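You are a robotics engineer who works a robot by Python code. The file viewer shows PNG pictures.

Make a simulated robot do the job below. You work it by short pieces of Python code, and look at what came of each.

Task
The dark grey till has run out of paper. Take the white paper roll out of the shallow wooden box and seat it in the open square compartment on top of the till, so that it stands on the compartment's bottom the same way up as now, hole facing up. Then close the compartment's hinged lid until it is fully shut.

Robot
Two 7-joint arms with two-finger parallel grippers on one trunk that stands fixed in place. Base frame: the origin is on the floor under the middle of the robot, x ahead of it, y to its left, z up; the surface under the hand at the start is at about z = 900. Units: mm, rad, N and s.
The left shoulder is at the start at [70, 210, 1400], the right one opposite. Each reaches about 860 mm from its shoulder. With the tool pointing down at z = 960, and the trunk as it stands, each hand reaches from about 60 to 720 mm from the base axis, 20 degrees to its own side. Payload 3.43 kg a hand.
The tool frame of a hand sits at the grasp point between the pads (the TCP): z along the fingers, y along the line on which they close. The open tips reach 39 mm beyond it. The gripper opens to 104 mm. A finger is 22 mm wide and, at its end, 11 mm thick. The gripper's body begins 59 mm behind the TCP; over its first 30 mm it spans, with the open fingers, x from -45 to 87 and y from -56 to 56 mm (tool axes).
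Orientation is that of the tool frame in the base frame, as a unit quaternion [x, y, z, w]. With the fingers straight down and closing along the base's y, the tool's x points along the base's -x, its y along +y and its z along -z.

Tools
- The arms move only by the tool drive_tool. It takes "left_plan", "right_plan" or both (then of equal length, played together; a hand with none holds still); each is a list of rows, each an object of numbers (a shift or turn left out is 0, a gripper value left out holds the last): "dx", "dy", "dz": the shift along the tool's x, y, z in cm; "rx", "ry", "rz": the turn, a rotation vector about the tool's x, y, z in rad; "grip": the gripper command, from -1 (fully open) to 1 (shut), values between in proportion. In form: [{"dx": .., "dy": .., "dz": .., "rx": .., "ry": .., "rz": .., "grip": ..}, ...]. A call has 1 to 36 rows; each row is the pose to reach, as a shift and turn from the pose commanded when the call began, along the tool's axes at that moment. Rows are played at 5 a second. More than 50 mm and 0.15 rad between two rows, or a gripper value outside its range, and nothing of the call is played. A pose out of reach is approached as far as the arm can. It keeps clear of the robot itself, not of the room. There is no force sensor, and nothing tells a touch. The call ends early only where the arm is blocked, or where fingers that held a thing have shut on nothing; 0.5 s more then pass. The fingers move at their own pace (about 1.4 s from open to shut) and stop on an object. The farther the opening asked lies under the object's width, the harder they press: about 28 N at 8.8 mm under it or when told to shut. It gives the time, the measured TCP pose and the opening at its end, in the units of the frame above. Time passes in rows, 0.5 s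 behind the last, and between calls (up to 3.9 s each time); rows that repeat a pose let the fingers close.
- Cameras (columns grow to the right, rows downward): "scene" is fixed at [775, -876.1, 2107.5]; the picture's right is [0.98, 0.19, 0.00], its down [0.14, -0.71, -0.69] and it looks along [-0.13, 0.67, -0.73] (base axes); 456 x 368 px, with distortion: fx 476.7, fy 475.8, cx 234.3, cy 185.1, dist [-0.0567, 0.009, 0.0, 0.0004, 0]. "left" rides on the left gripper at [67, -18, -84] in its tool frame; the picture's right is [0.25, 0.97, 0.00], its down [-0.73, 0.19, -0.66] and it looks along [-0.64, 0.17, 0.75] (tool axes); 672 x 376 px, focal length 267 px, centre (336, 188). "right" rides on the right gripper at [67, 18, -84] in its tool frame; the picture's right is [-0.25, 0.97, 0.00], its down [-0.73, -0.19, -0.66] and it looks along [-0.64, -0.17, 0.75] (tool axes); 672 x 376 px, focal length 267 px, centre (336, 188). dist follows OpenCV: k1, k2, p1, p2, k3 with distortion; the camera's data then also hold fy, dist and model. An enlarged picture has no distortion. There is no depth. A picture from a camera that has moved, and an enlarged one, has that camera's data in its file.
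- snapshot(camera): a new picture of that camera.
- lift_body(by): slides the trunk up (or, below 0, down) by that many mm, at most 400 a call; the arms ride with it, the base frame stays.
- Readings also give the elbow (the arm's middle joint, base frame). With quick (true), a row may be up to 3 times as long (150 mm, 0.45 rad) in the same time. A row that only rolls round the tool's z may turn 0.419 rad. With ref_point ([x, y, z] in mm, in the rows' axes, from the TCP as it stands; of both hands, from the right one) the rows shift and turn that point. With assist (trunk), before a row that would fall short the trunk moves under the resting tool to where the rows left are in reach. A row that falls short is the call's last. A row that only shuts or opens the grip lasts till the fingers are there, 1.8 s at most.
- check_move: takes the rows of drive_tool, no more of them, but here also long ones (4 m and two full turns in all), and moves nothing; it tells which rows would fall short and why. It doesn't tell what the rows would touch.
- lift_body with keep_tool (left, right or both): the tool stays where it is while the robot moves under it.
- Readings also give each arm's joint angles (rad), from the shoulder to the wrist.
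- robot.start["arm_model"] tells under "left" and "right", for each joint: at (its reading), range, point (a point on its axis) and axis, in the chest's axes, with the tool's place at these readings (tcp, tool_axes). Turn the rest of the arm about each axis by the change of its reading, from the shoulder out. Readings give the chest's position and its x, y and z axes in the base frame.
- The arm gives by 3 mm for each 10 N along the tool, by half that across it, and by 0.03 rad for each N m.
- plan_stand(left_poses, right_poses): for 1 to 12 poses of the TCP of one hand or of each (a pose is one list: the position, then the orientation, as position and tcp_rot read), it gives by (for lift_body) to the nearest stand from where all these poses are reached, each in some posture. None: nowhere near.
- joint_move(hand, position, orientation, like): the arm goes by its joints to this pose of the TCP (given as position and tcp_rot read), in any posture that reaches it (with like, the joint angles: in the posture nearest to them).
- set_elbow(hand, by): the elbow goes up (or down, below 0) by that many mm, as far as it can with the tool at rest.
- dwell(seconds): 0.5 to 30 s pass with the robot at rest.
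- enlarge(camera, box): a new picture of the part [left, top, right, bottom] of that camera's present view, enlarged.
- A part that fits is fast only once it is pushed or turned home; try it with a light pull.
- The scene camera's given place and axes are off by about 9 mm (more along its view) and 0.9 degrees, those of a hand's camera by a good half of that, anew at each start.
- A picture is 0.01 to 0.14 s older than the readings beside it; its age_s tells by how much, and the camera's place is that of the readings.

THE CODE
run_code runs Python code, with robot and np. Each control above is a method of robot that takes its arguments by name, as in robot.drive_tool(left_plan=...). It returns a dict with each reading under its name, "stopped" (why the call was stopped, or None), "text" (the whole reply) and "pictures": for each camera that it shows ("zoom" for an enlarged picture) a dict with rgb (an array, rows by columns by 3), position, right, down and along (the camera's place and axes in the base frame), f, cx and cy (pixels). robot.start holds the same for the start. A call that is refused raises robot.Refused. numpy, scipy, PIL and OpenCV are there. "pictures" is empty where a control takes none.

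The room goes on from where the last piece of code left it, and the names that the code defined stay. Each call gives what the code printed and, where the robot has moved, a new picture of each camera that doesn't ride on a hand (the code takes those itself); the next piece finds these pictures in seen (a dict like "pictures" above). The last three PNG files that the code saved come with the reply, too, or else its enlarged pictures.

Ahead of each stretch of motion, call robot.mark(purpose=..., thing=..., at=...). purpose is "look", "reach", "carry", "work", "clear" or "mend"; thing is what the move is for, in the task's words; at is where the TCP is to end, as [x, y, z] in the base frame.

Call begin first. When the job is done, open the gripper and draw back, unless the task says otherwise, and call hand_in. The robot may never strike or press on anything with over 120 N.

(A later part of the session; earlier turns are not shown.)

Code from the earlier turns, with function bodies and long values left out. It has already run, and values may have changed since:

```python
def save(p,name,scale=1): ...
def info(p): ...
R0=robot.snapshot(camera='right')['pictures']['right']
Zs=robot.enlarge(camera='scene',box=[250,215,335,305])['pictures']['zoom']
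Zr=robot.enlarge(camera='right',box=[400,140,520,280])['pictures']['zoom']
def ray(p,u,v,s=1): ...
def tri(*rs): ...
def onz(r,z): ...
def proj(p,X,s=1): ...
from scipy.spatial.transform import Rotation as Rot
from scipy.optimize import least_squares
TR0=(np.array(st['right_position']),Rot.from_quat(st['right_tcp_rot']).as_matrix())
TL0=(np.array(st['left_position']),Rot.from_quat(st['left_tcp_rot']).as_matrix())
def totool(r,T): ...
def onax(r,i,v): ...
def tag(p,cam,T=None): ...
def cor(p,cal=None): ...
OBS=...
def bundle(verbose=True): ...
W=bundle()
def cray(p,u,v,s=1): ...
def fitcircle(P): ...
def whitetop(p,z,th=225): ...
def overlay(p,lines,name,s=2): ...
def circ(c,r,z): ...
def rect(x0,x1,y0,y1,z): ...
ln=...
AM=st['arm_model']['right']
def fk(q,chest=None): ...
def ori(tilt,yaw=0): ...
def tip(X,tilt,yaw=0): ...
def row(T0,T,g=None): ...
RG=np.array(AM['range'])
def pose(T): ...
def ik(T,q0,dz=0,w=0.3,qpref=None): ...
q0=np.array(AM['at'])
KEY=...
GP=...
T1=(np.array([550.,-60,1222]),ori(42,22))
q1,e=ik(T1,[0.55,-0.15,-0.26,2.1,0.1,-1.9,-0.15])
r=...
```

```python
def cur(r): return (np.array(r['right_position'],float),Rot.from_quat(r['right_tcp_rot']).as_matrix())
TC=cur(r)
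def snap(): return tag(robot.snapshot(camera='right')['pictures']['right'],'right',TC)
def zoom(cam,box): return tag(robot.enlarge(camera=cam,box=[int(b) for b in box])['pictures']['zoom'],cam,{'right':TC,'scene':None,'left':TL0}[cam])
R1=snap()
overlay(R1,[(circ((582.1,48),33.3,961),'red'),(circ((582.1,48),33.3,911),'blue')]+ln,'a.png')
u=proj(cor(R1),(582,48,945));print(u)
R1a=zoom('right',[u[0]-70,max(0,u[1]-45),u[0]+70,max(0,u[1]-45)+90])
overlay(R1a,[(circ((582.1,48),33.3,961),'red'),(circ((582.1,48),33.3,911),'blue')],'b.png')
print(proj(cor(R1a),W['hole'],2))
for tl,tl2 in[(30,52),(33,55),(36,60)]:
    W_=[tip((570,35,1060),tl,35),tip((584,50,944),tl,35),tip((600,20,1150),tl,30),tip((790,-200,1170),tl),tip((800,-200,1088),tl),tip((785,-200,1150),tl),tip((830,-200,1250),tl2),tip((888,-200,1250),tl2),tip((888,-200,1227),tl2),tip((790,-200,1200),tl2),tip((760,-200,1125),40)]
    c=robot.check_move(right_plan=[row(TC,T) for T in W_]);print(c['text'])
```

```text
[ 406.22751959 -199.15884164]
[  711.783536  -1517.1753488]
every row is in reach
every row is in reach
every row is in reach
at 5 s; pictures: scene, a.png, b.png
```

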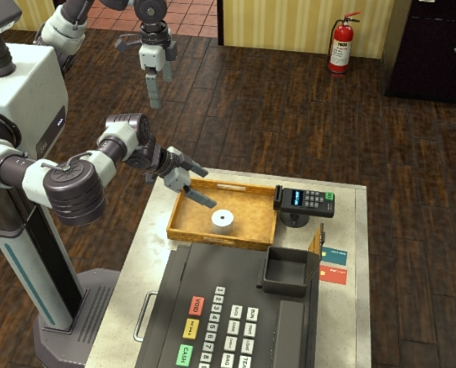

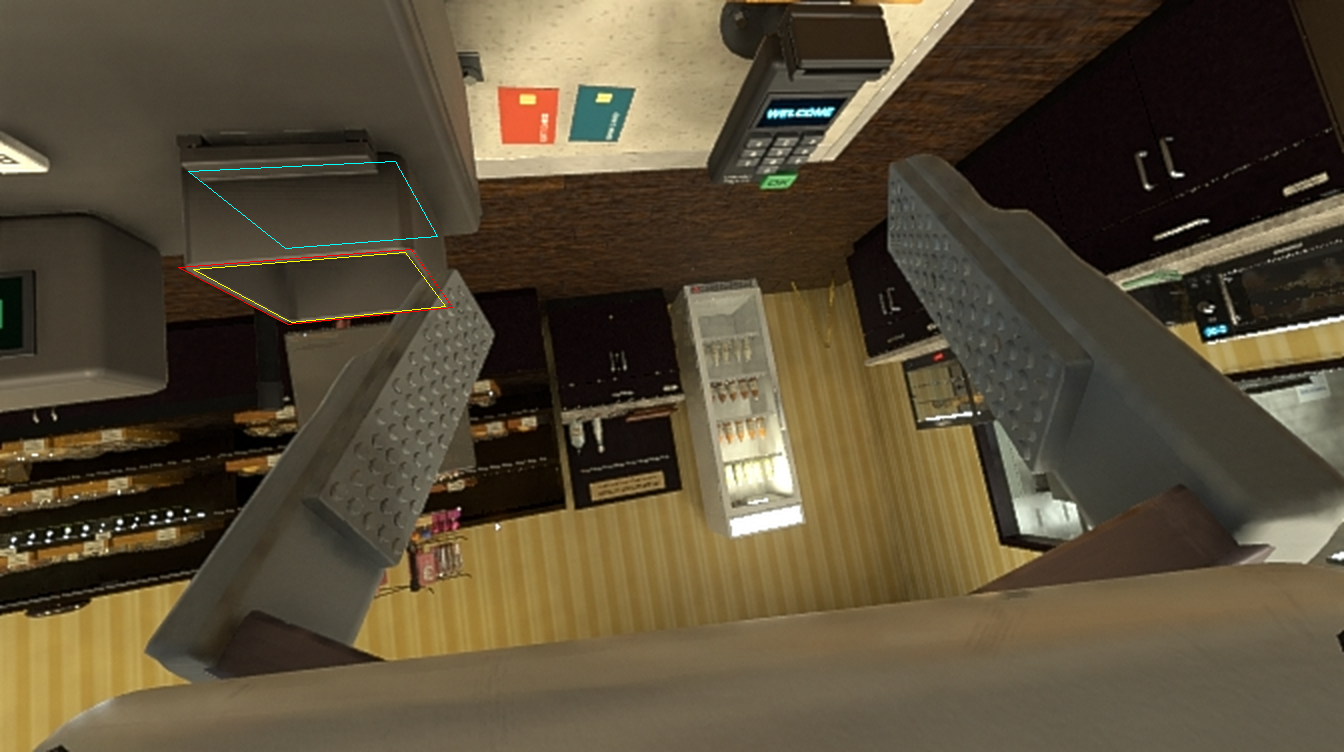

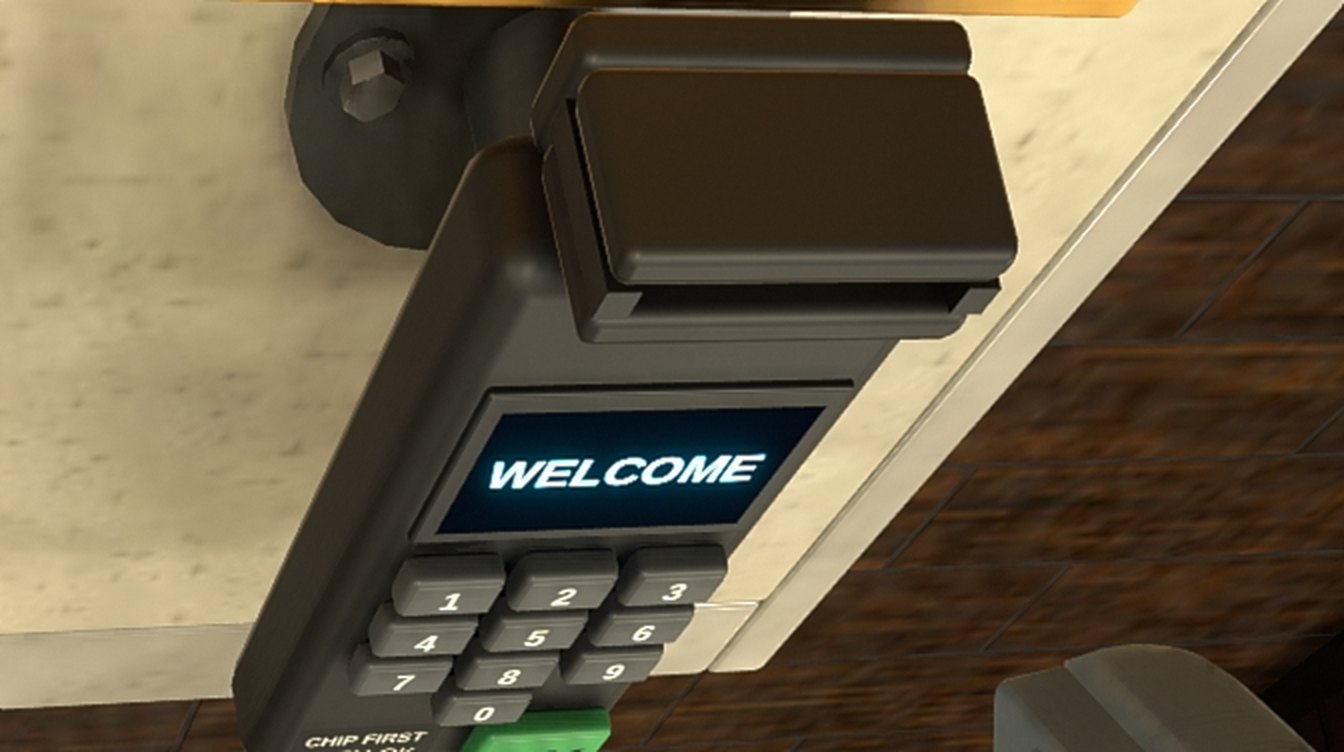

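```python
R1b=zoom('right',[80,55,250,175]);R1c=zoom('right',[235,30,335,86])
def gcmd(w): return float(np.clip(1-2*w/104,-1,1))
def ease(n):
    t=np.arange(1,n+1)/n;return 0.5*t+0.5*(3*t**2-2*t**3)
def interp(A,B,s):
    return (A[0]+(B[0]-A[0])*s, A[1]@Rot.from_rotvec(Rot.from_matrix(A[1].T@B[1]).as_rotvec()*s).as_matrix())
CMD=T1
def play(Ts,gs=None,base=None):
    global CMD,TC,r
    base=base or CMD
    rows=[row(base,T,None if gs is None else (gs[i] if np.ndim(gs) else gs)) for i,T in enumerate(Ts)]
    r=robot.drive_tool(right_plan=rows)
    TC=cur(r);CMD=Ts[-1]
    print('stopped',r['stopped'],'t',r['time_s'],'gap',r['right_finger_gap'],'q',r['right_joint angles'],'elbow',r['right_elbow'],'chest',r['chest position'])
    print('tcp',TC[0],'err',(TC[0]-CMD[0]).round(1),'rot err',Rot.from_matrix(TC[1]@CMD[1].T).as_rotvec().round(4),'tip',(TC[0]+39*TC[1][:,2]).round(1))
    if r['stopped']: print(r['text'])
TILT=31;YAW=35
hd=np.array([np.cos(np.radians(YAW)),np.sin(np.radians(YAW)),0])
TG=tip(np.array([582.1,48,943.5])+3*hd,TILT,YAW)
TP=(TG[0]-48*TG[1][:,2],TG[1])
robot.mark(purpose='reach',thing='white paper roll',at=[float(v) for v in TP[0]])
play([interp(CMD,TP,s) for s in ease(8)],gcmd(81))
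R2=snap()
overlay(R2,[(circ((582.1,48),33.3,961),'red'),(circ((582.1,48),33.3,911),'blue'),(rect(425.7,735.7,-10,205,952),'green')],'a.png')
print(proj(cor(R2),W['hole'],2))
overlay(R1b,ln,'b.png');overlay(R1c,[([W[k] for k in('bank1','bank2','gift1','gift2')],'blue')],'c.png')
```

```text
stopped None t 7.7 gap 80.6 q [1.417, 0.26, -1.892, 1.679, -0.792, -0.55, 2.211] elbow [414.8, -273.2, 1335.4] chest [7.3, -0.3, 1399.8]
tcp [ 545.8   24.8 1016.3] err [-2.1  0.8 -1.8] rot err [ 0.0033  0.0033 -0.0028] tip [562.2  36.4 982.9]
[673.18135046 232.94304798]
at 8 s; pictures: scene, a.png, b.png, c.png
```

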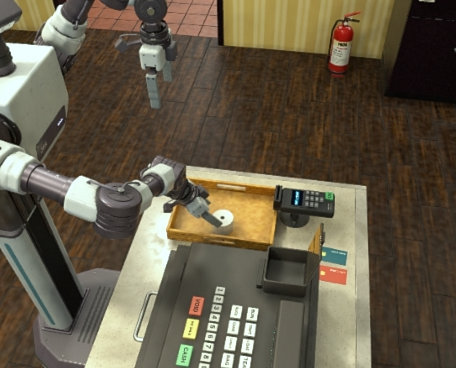

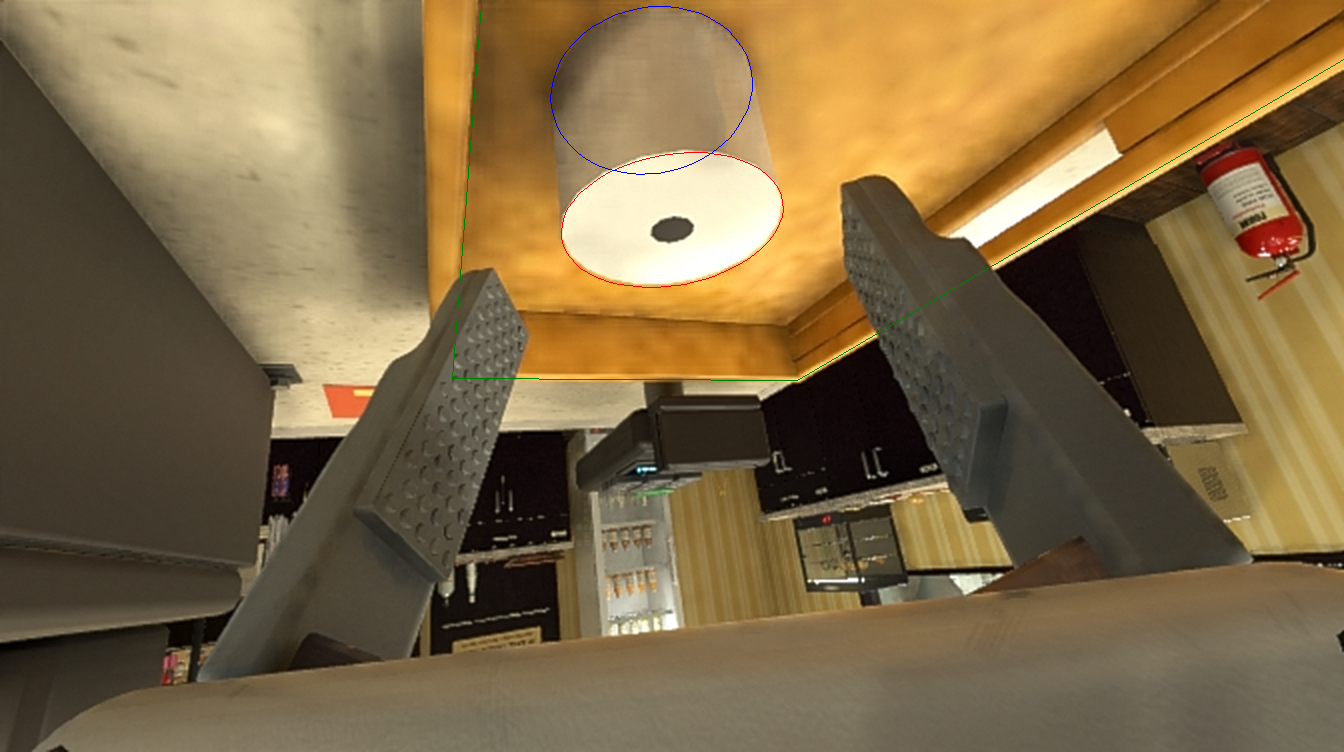

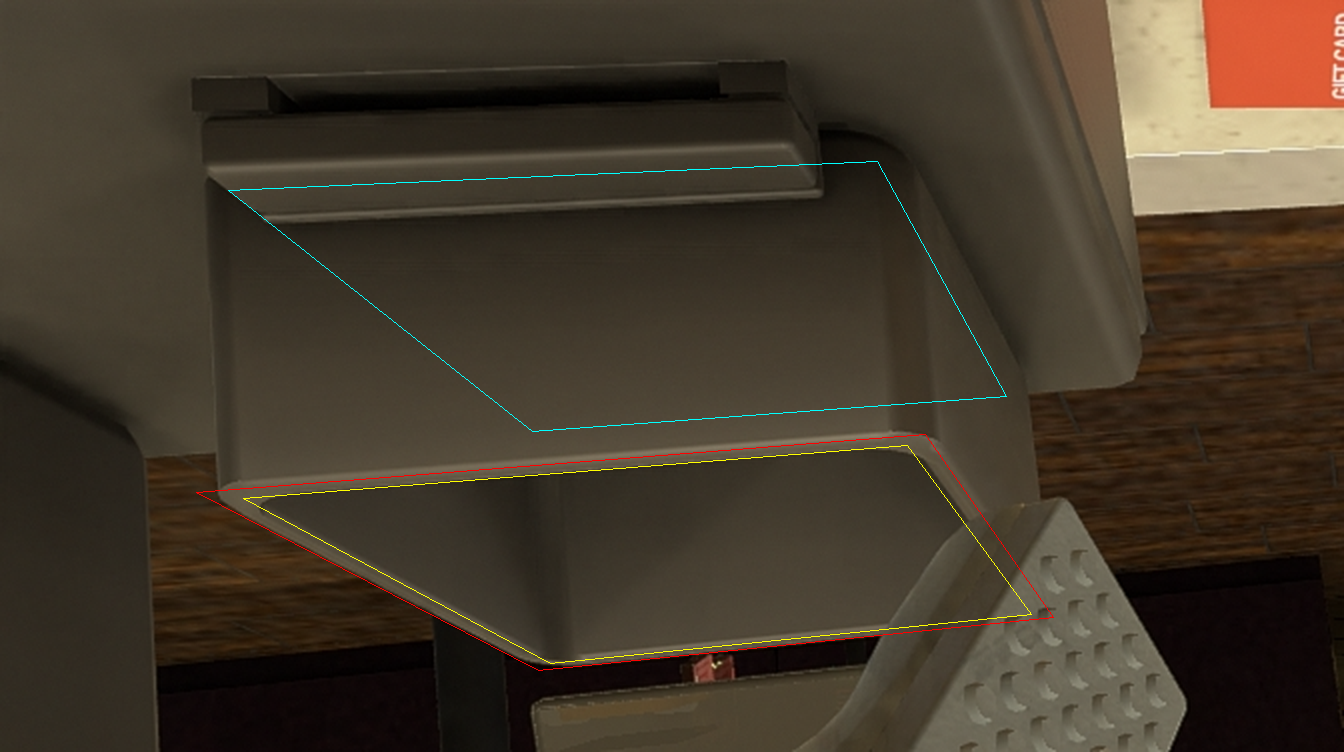

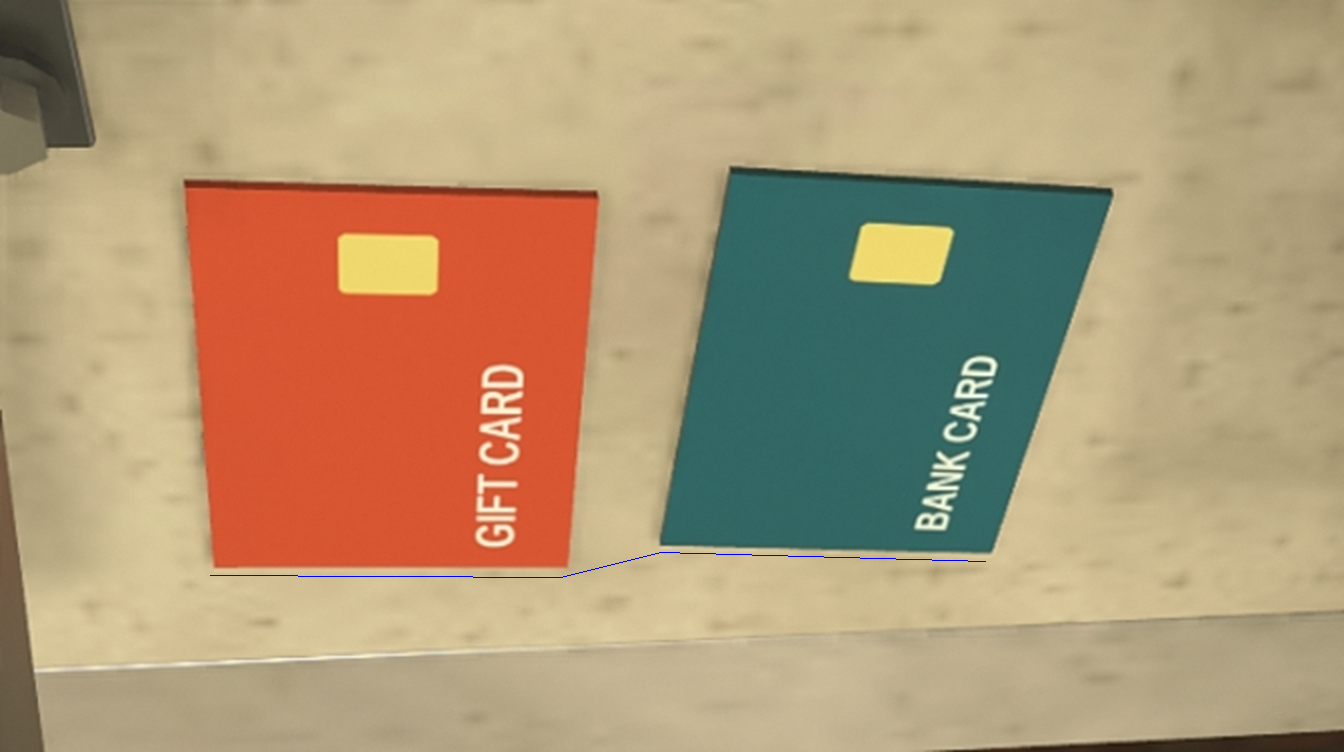

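```python
OBS['hole'].append((R2,672,229.5,2))
OBS['bank1'].append((R1c,992,552,2));OBS['bank2'].append((R1c,660,544,2));OBS['gift1'].append((R1c,567,567,2));OBS['gift2'].append((R1c,214,567,2))
W=bundle()
for u in [(494,268),(528,334),(373,508),(445,581)]: print(onax(totool(cray(R2,*u,2),TC),1,-40.9))
for u in [(841,184),(843,262),(981,405),(968,512)]: print(onax(totool(cray(R2,*u,2),TC),1,40.9))
s=robot.snapshot(camera='right');print(s['text'])
print(TC[1].T@(R2['position']-TC[0]),TR0[1].T@(R0['position']-TR0[0]),R1['T'][1].T@(R1['position']-R1['T'][0]))
```

```text
scene [10.2446 -9.8215 10.0371 -0.0011  0.0072 -0.0306]
left [ 4.8871 -0.3587 -1.8887  0.0003 -0.004   0.0047]
right [-4.9759 -3.1262  3.4922 -0.0022  0.0022 -0.0056]
[ 52.63264306  10.70996094  38.59783558 -30.02234425]
hole [582.5  48.  959.6] [1.5 0.8 1.1] [-0.3 -0.3 -0.1 -0.1 -0.1  0.3  0.1 -0. ]
k1 [ 638.2 -269.  1058.9] [1.4 0.6 1.5] [-0.2  0.6 -0.1  0.2  0.2 -0.2]
k8 [ 638.3 -446.8 1059. ] [1.5 0.9 1.8] [-0.2  0.4 -0.2  0.3  0.3 -0.4]
voidO [ 589.  -318.1 1058.5] [1.3 0.6 1.6] [ 0.2  0.4 -0.1  0.   0.3 -0.1]
bunU [ 728.  -320.5 1058.9] [1.6 0.7 1.6] [-0.  -0.   0.  -0.1  0.   0.1]
teaE [ 727.8 -445.9 1059.1] [1.7 0.9 1.7] [-0.6 -0.3  0.3  0.2 -0.5  0.1]
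cashA [ 588.5 -445.2 1060.4] [1.4 0.8 1.8] [ 0.3 -0.3  0.2 -0.8 -0.   0.8]
bank1 [981.3  20.1 902.3] [3.  1.1 1.9] [-0.1 -0.   0.4  0.  -0.3  0.1]
bank2 [976.5 -32.7 901.6] [3.  1.  1.9] [ 0.1  0.2 -0.5 -0.2  0.4 -0. ]
gift1 [980.6 -47.8 902.3] [3.  0.9 1.9] [-0.  -0.   0.4 -0.1 -0.3  0.1]
gift2 [ 977.4 -101.1  901.9] [2.9 0.9 1.9] [-0.2  0.2  0.2  0.1 -0.1  0. ]
boxFL [746.6 215.8 950.9] [2.2 1.8 2.3] [-0.2  1.  -0.1 -0.8]
boxNL [416.7 215.6 948.2] [1.3 2.1 4.9] [-0.  -0.1  0.3 -0.1]
lidL [ 868.5 -147.  1227.3] [1.5 0.7 1.2] [ 0.8 -0.1 -0.4 -0.2  0.3 -0.2]
[ 0.2 -0.1  0.1 -0.6 -0.2 -0.6 -0.5 -0.8  0.3  0.5 -0.2  0.6  0.4  0.9 -0.2  0.   0.4 -0.6  0.1  0.5 -0.6  0.6  0.5  0.3  0.1 -0.6  0.4  0.5  0.3 -0.1 -0.6
 -0.9 -0.1 -0.3  0.5  0.2 -0.2 -0.3 -0.2 -0.1]
[ 11.2 -40.9  31.5]
[ -8.3 -40.9  30.8]
[ 11.3 -40.9 -36.2]
[ -8.7 -40.9 -36.8]
[ 9.  40.9 36.7]
[-12.1  40.9  38.7]
[  9.5  40.9 -34.4]
[-11.2  40.9 -35.8]
taken
[ 67.28078162  18.89814988 -84.43942418] [ 67.57153519  19.3318251  -83.59663971] [ 66.71845527  19.06291811 -84.39752887]
at 8 s; pictures: none, as the robot has not moved
```

```python
H1=zoom('right',[130,120,300,310]);H2=zoom('right',[400,75,570,275])
def padlines(T,h,dz=0):
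    return [([T[0]+T[1]@np.array([x,sy*h,z+dz]) for x,z in[(10.7,38.6),(-10.7,38.6),(-10.7,-30),(10.7,-30),(10.7,38.6)]],'red') for sy in(-1,1)]
overlay(H1,padlines(TC,40.9),'a.png');overlay(H2,padlines(TC,40.9),'b.png')
H3=zoom('scene',[160,170,245,245]);overlay(H3,padlines(TC,40.9),'c.png')
```

```text
at 8 s; pictures: a.png, b.png, c.png
```

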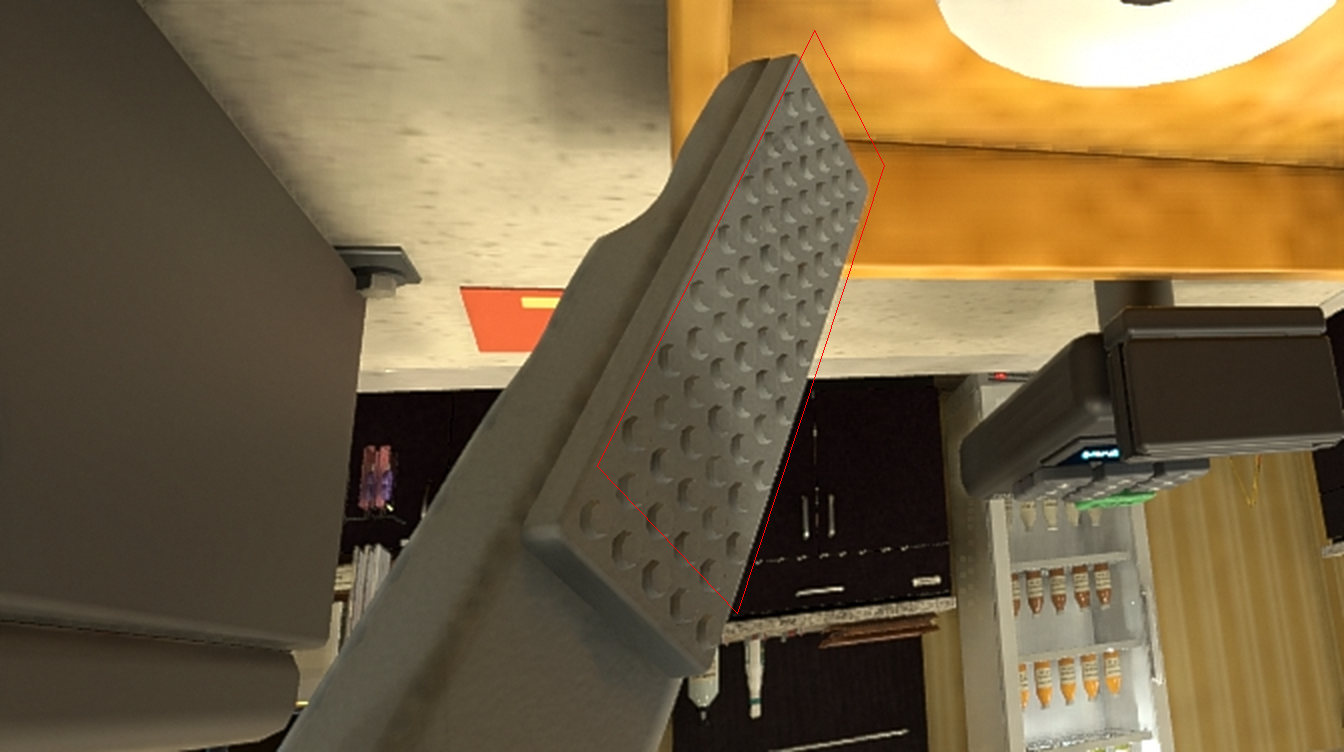

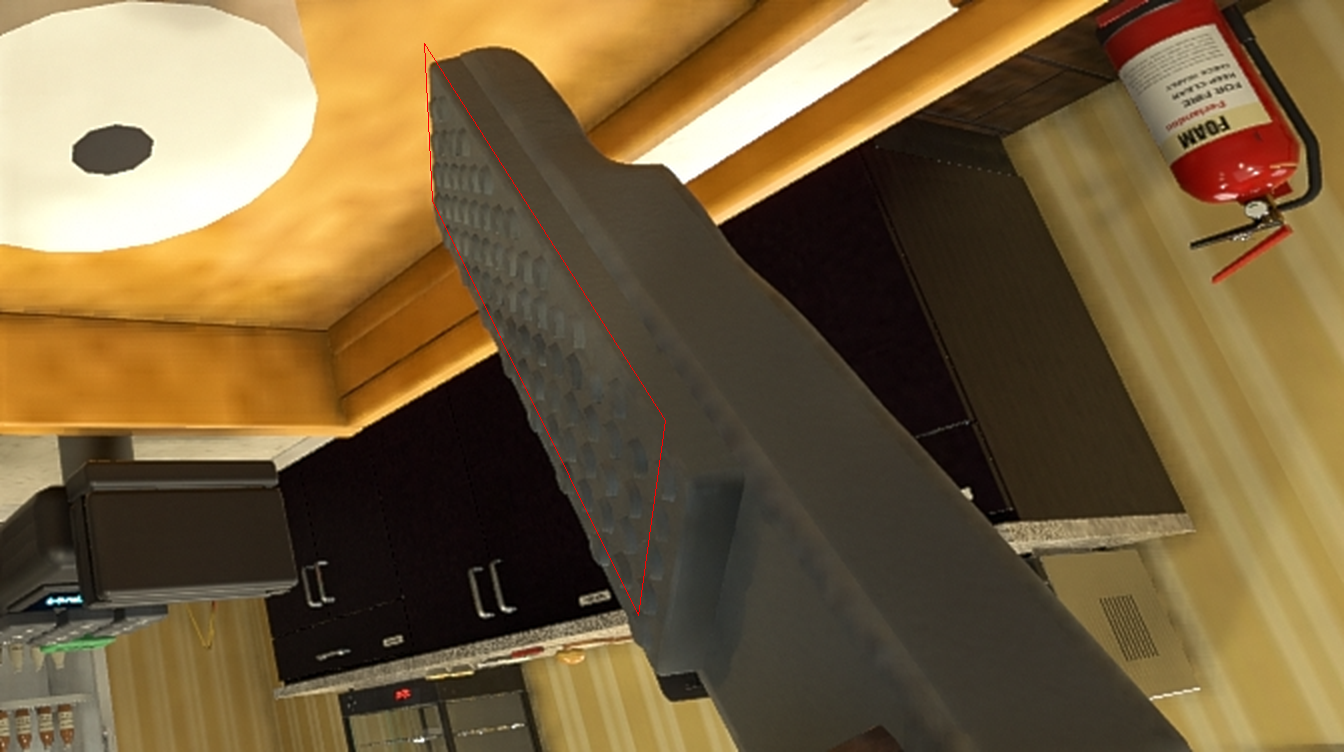

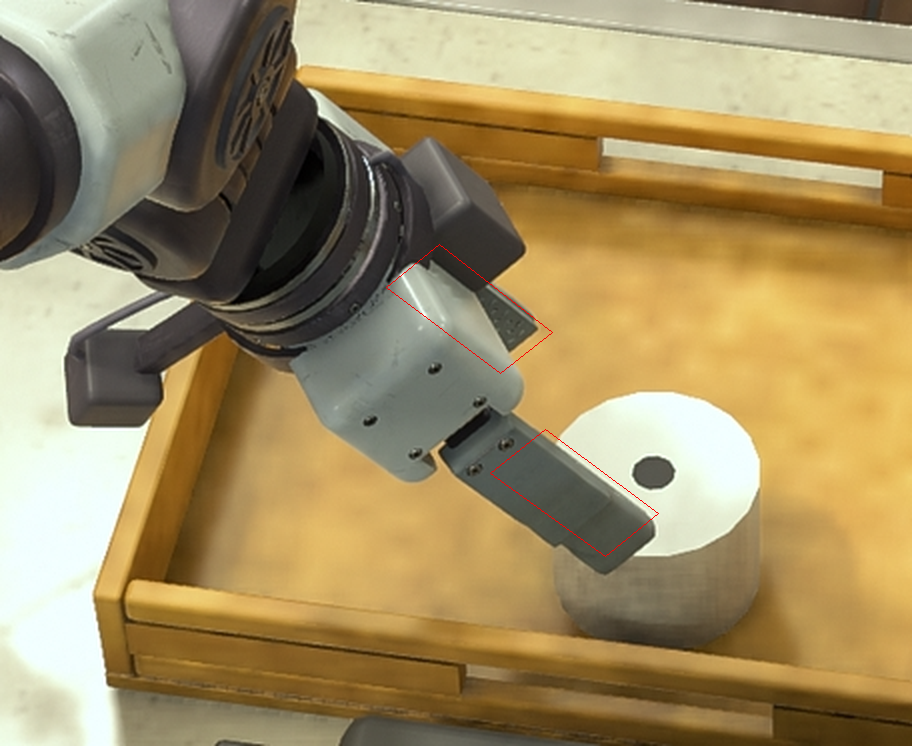

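```python
def fitpad(obs,T):
    def f(x): return np.concatenate([proj(cor(p),T[0]+T[1]@np.array([sx*10.7,sy*x[0]+x[2],(-30 if k else 38.6)+x[1]]),2)-[u,v] for p,u,v,sx,sy,k in obs])
    s=least_squares(f,[40,0,0]);return s.x.round(2),np.abs(s.fun).max().round(1)
print(fitpad([(H1,797,55,1,-1,0),(H1,868,188,-1,-1,0),(H1,560,521,1,-1,1),(H1,708,672,-1,-1,1),(H2,430,65,1,1,0),(H2,436,232,-1,1,0),(H2,692,480,1,1,1),(H2,660,675,-1,1,1)],TC))
def tipL(X,tilt,yaw=0,L=31):
    R=ori(tilt,yaw);return np.array(X,float)-L*R[:,2],R
TG=tipL(np.array([582.5,48,941.6])+3*hd,TILT,YAW)
robot.mark(purpose='reach',thing='white paper roll',at=[float(v) for v in TG[0]])
B=TC
play([interp(B,TG,s) for s in ease(5)]+[TG],[gcmd(81)]*5+[1],base=B)
TGm=TC
R3=snap()
overlay(R3,[(circ((582.5,48),33.3,959.6),'red'),(circ((582.5,48),33.3,909.6),'blue')],'a.png')
H4=zoom('scene',[170,180,250,250]);overlay(H4,[(circ((582.5,48),33.3,959.6),'red'),(circ((582.5,48),33.3,909.6),'blue')],'b.png')
```

```text
(array([40.99, -5.45, -0.73]), np.float64(9.2))
stopped None t 10.0 gap 67.6 q [1.332, 0.18, -1.936, 1.438, -0.658, -0.483, 2.053] elbow [412.9, -245.3, 1307.7] chest [6.4, 0.2, 1400.8]
tcp [573.7  39.1 969.3] err [ 1.8 -1.5  1.1] rot err [-0.0076 -0.0032  0.0048] tip [590.2  50.4 935.8]
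at 10 s; pictures: scene, a.png, b.png
```

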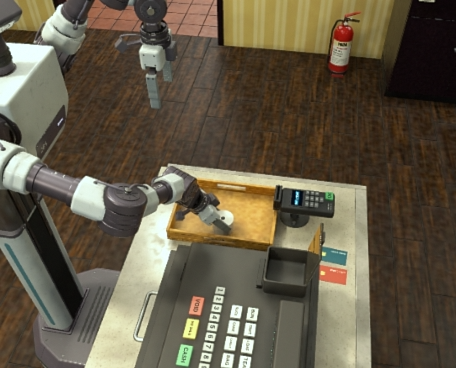

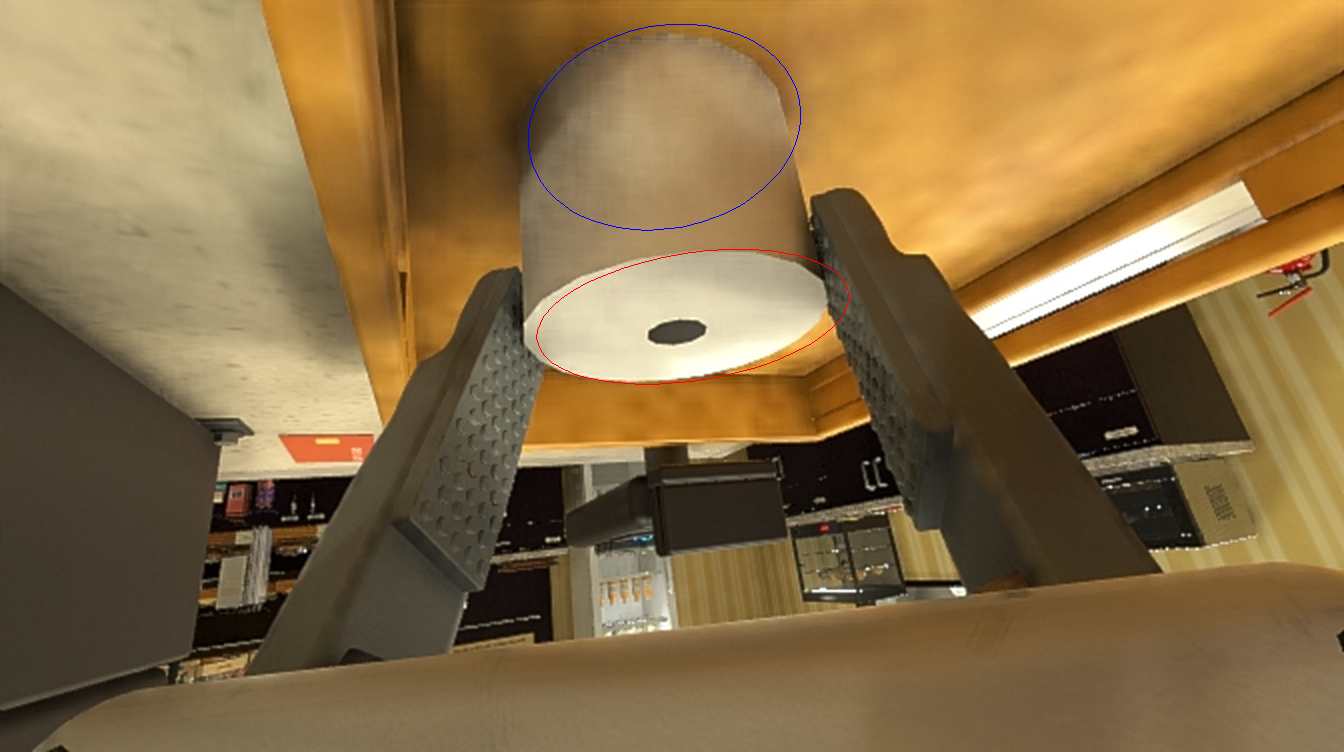

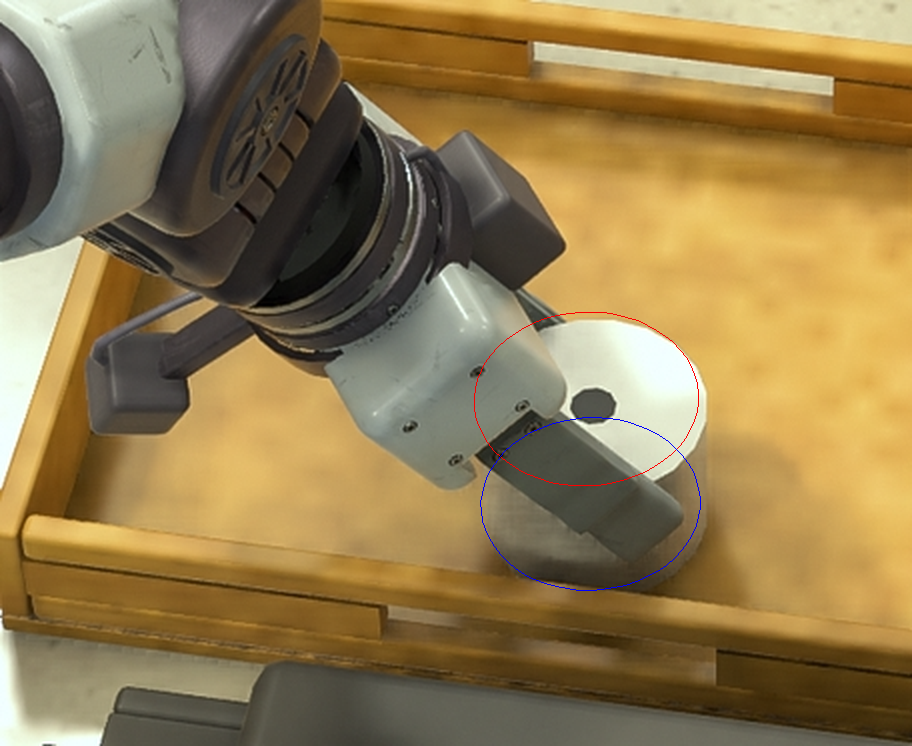

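```python
from scipy.interpolate import CubicSpline
holeW,e=tri(cray(R3,677,332,2),cray(H4,593,406,2));print(holeW,e)
holeT=TGm[1].T@(holeW-TGm[0]);upT=TGm[1].T@np.array([0,0,1.]);botT=holeT-50*upT;print(holeT,upT,botT)
# the pose really commanded
CMD=(TP[0]+TP[1]@(B[1].T@(TG[0]-B[0])),TP[1]@B[1].T@TG[1])
def held(Xb,R): return (np.array(Xb,float)-R@botT,R)
def spline(P,ss):
    P=np.array(P,float);d=np.r_[0,np.cumsum(np.linalg.norm(np.diff(P,axis=0),axis=1))];cs=CubicSpline(d/d[-1],P,bc_type='natural');return cs(ss)
b0=CMD[0]+CMD[1]@botT
ss=ease(20)
Pp=spline([b0,b0+[1,-1,60],(605,25,1060),(680,-65,1138),(760,-165,1143),(795,-200.5,1126)],ss)
RE=ori(TILT,0)
def sm(s): s=np.clip(s,0,1);return 3*s*s-2*s**3
Ts=[held(p,interp(CMD,(CMD[0],RE),sm((s-.12)/.85))[1]) for p,s in zip(Pp,ss)]
print(Pp.round(0))
c=robot.check_move(right_plan=[row(CMD,T) for T in Ts]);print(c['text'])
if 'every row' in c['text']:
    robot.mark(purpose='carry',thing='white paper roll',at=[float(v) for v in Ts[-1][0]])
    play(Ts)
    def rollines(T):
        up=T[1]@upT;a=np.cross(up,[0,1,0]);a/=np.linalg.norm(a);b=np.cross(up,a)
        return [([T[0]+T[1]@c+33.3*(a*np.cos(t)+b*np.sin(t)) for t in np.linspace(0,2*np.pi,60)],col) for c,col in((holeT,'red'),(botT,'blue'))]
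    ln=[(rect(744.3,851.3,-254.3,-147.1,1109.5),'red'),(rect(748.3,847.3,-250.3,-151.1,1109.5),'yellow'),(rect(748.3,847.3,-250.3,-151.1,1055),'cyan')]
    R4=snap();overlay(R4,ln+rollines(TC),'a.png')
    H5=zoom('scene',[245,215,335,300]);overlay(H5,ln+rollines(TC),'b.png')
    print('roll bottom',TC[0]+TC[1]@botT,'up',TC[1]@upT)
```

```text
[584.9  45.7 958.4] [0.4, 0.4]
[-5.51401593 -0.99207005 16.01316413] [-0.51354491 -0.00806181 -0.85802485] [20.16322941 -0.58897939 58.91440641]
[[ 585.   47.  923.]
 [ 585.   47.  940.]
 [ 586.   46.  959.]
 [ 587.   45.  982.]
 [ 590.   41. 1006.]
 [ 595.   36. 1031.]
 [ 603.   27. 1056.]
 [ 615.   14. 1079.]
 [ 629.   -2. 1099.]
 [ 645.  -22. 1115.]
 [ 663.  -44. 1129.]
 [ 681.  -66. 1138.]
 [ 699.  -89. 1145.]
 [ 716. -111. 1149.]
 [ 732. -132. 1149.]
 [ 747. -151. 1147.]
 [ 762. -167. 1142.]
 [ 775. -180. 1137.]
 [ 786. -192. 1131.]
 [ 795. -200. 1126.]]
every row is in reach
stopped None t 15.4 gap 67.6 q [1.695, 0.26, -1.841, 0.745, -1.016, -0.014, 2.107] elbow [420.4, -270.1, 1435.6] chest [7.5, -1.5, 1400.0]
tcp [ 780.  -199.9 1188. ] err [-1.9  0.   1.1] rot err [ 0.     -0.0018  0.    ] tip [ 800.1 -199.9 1154.6]
roll bottom [ 793.16980926 -200.48897939 1127.13934582] up [-0.00352704 -0.00806181  0.99996128]
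at 15 s; pictures: scene, a.png, b.png
```

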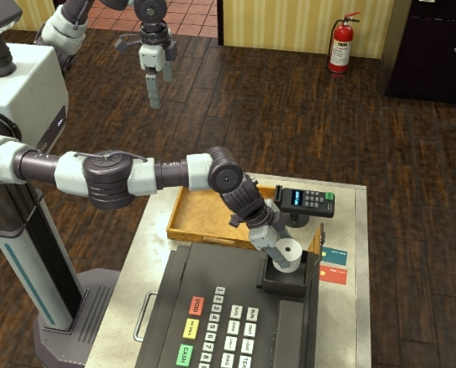

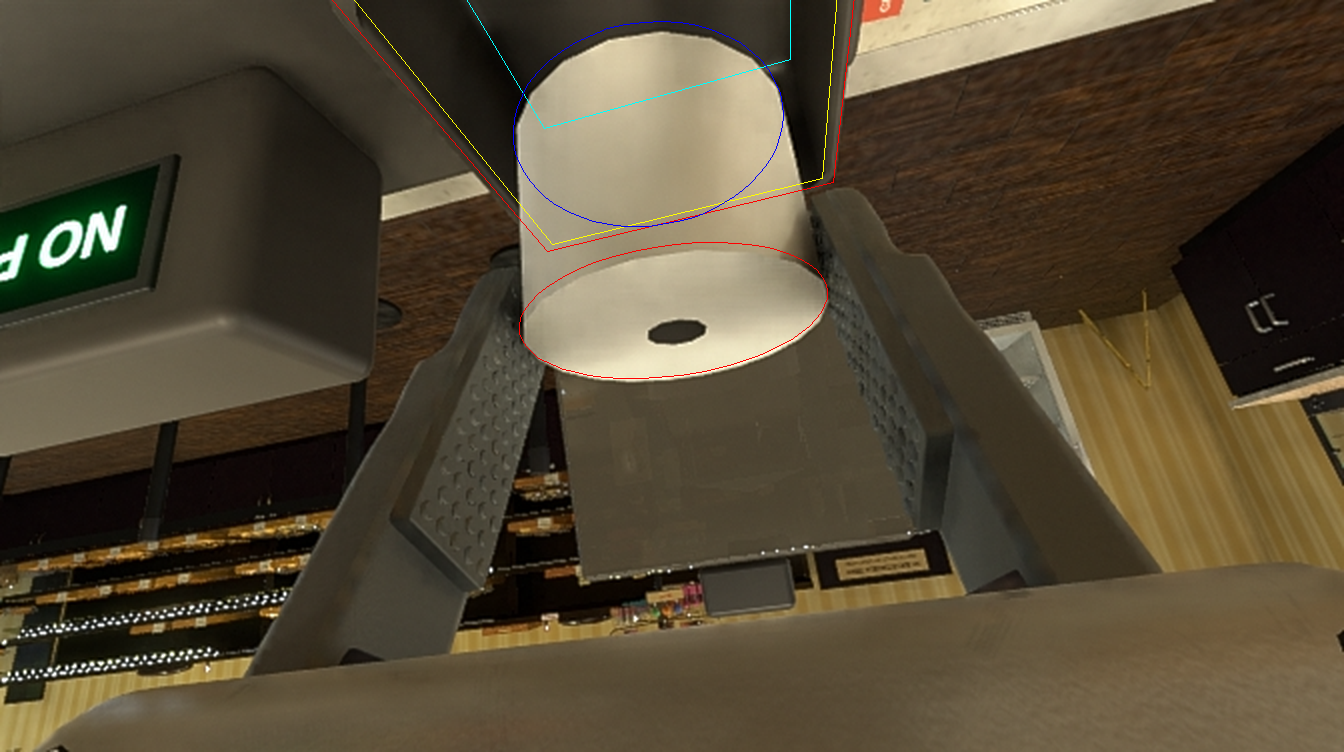

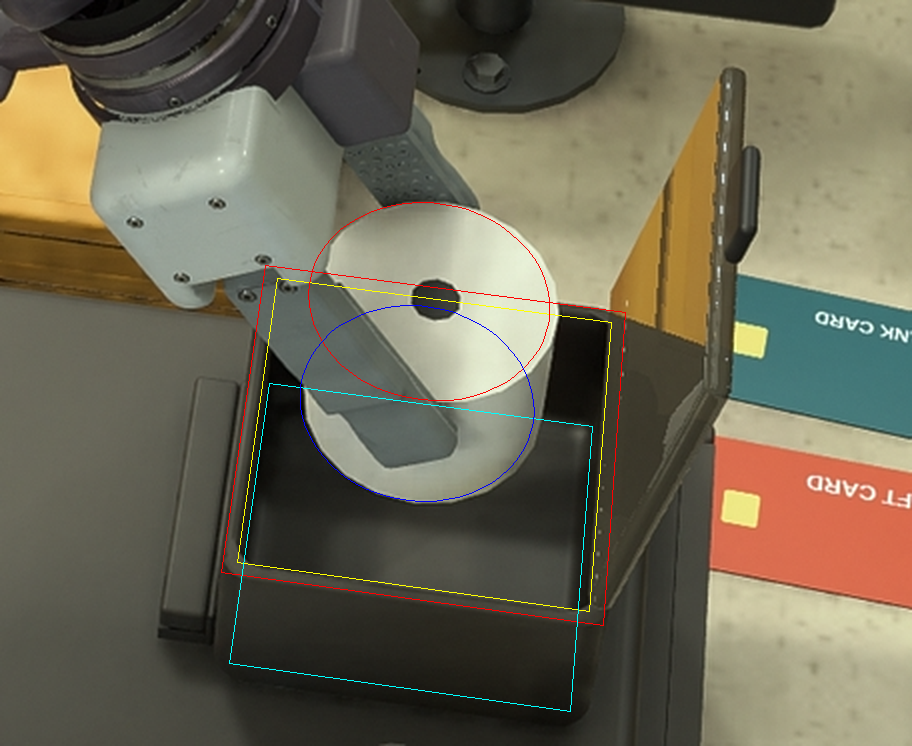

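```python
R4a=zoom('right',[340,0,470,100]);R4b=zoom('right',[260,240,490,320]);R4c=zoom('right',[150,0,300,130])
def bright(p,g=0.55):
    q=dict(p);q['rgb']=(255*(np.asarray(p['rgb'])/255.)**g).astype(np.uint8);return q
overlay(bright(R4a),ln,'a.png');save(R4b,'b.png',2);overlay(bright(R4c),ln,'c.png')
print(tri(cray(R4,677,332,2),cray(H5,436,299,2)),TC[0]+TC[1]@holeT)
print('lid R',tri(cray(R4,583,580,2),cray(Zr,421,505,1.5),cray(Zs,682,372,2)))
print('lid L',tri(cray(R4,940,533,2),cray(Zr,659,474,1.5),cray(Zs,692,66,2)))
print('tab',tri(cray(R4,707,617,2),cray(Zs,710,222,2),cray(Zr,519,530,1.5)),tri(cray(R4,794,607,2),cray(Zs,716,140,2),cray(Zr,582,522,1.5)))
print('lid low R',tri(cray(R1b,532,702,2),cray(Zr,483,417,2)))
```

```text
(array([ 794.9, -200.8, 1177.5]), [0.1, 0.1]) [ 792.99345738 -200.89207005 1177.13740996]
lid R (array([ 867.7, -255.4, 1227.8]), [0.7, 0.8, 0.6])
lid L (array([ 866.8, -145. , 1227.5]), [4.2, 2.7, 2.0])
tab (array([ 871.9, -215.8, 1244.4]), [0.4, 0.4, 0.6]) (array([ 872.4, -187.7, 1244.5]), [0.5, 0.4, 0.5])
lid low R (array([ 848.7, -255. , 1118.4]), [0.3, 0.3])
at 15 s; pictures: a.png, b.png, c.png
```

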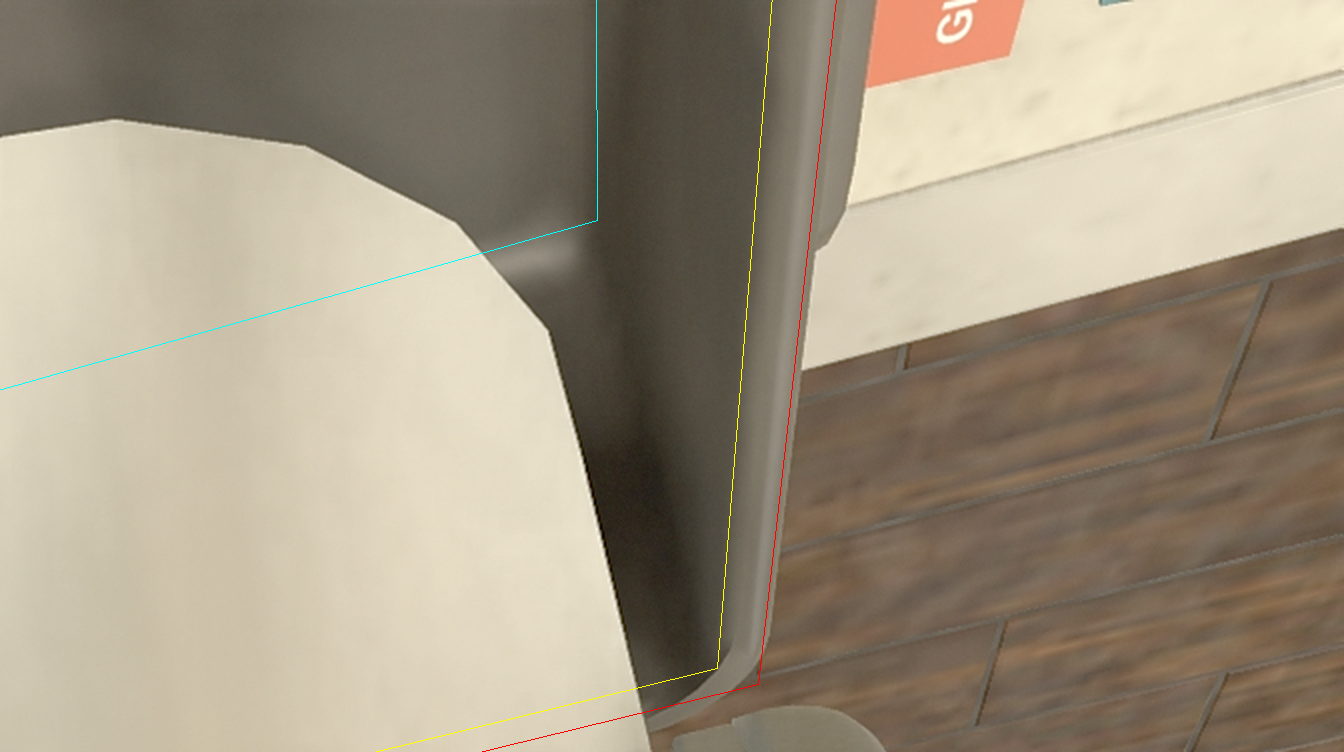

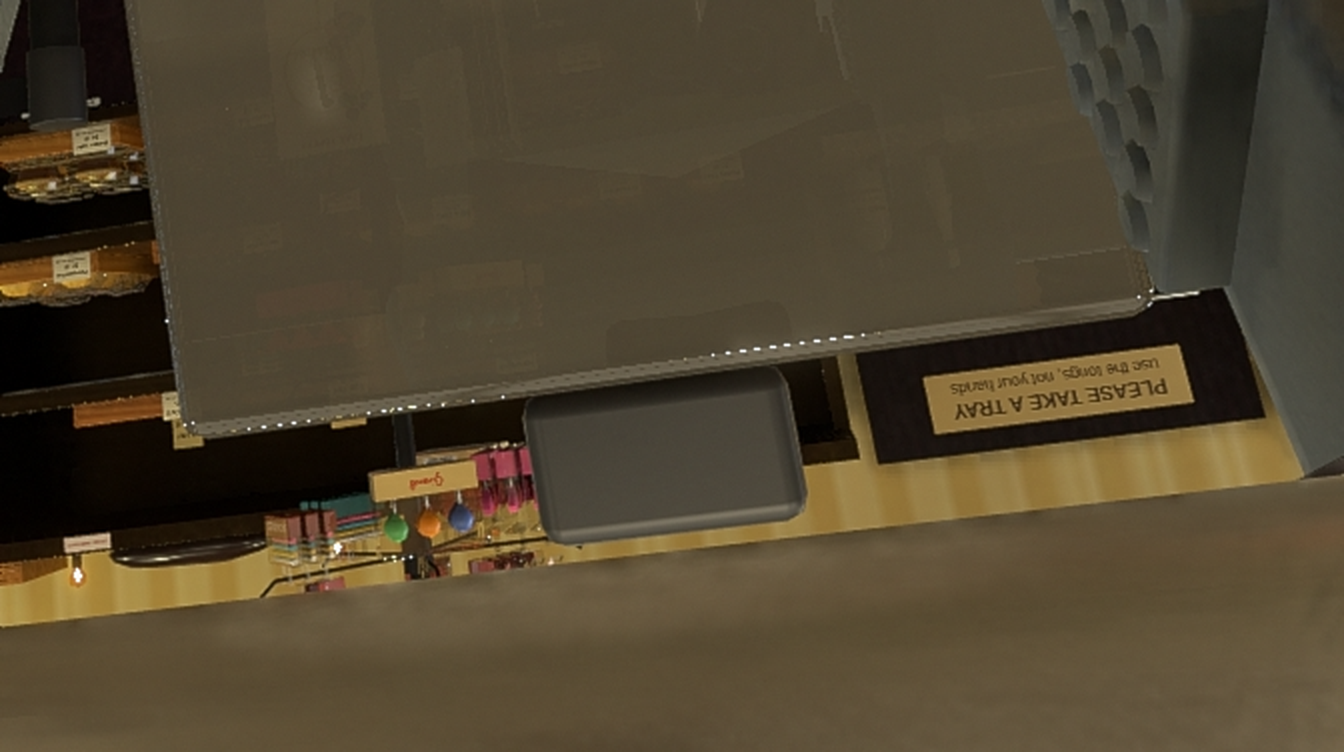

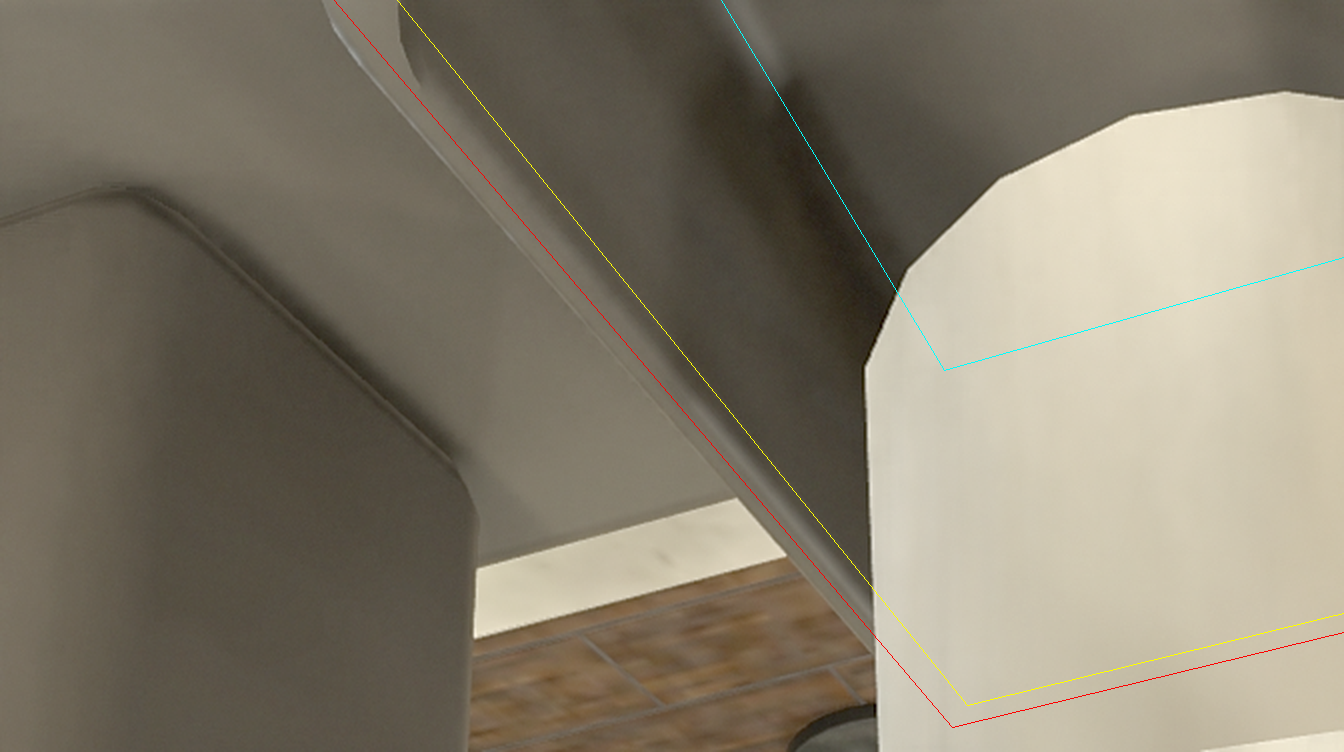

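```python
TD=(CMD[0]+np.array([2.5,-0.4,-73.5]),CMD[1])
Ts=[interp(CMD,TD,s) for s in (0.12,0.3,0.5,0.68,0.82,0.92,0.975,1)]
c=robot.check_move(right_plan=[row(CMD,T) for T in Ts]);print(c['text'])
if 'every row' in c['text']:
    robot.mark(purpose='carry',thing='white paper roll',at=[float(v) for v in TD[0]])
    play(Ts)
    R5=snap();overlay(R5,ln+rollines(TC),'a.png')
    H6=zoom('scene',[245,215,335,300]);overlay(H6,ln[:2],'b.png')
    print('roll bottom',TC[0]+TC[1]@botT,'up',TC[1]@upT)
```

```text
every row is in reach
stopped None t 17.5 gap 67.6 q [1.559, 0.223, -1.848, 0.641, -0.899, -0.037, 2.053] elbow [422.3, -260.7, 1390.0] chest [5.6, -0.2, 1401.0]
tcp [ 785.  -199.3 1117.2] err [0.6 1.  3.8] rot err [-0.0025 -0.0057  0.0014] tip [ 805.3 -199.4 1083.9]
roll bottom [ 798.40511652 -200.02031933 1056.39215518] up [-0.00737042 -0.00560682  0.99995712]
at 17 s; pictures: scene, a.png, b.png
```

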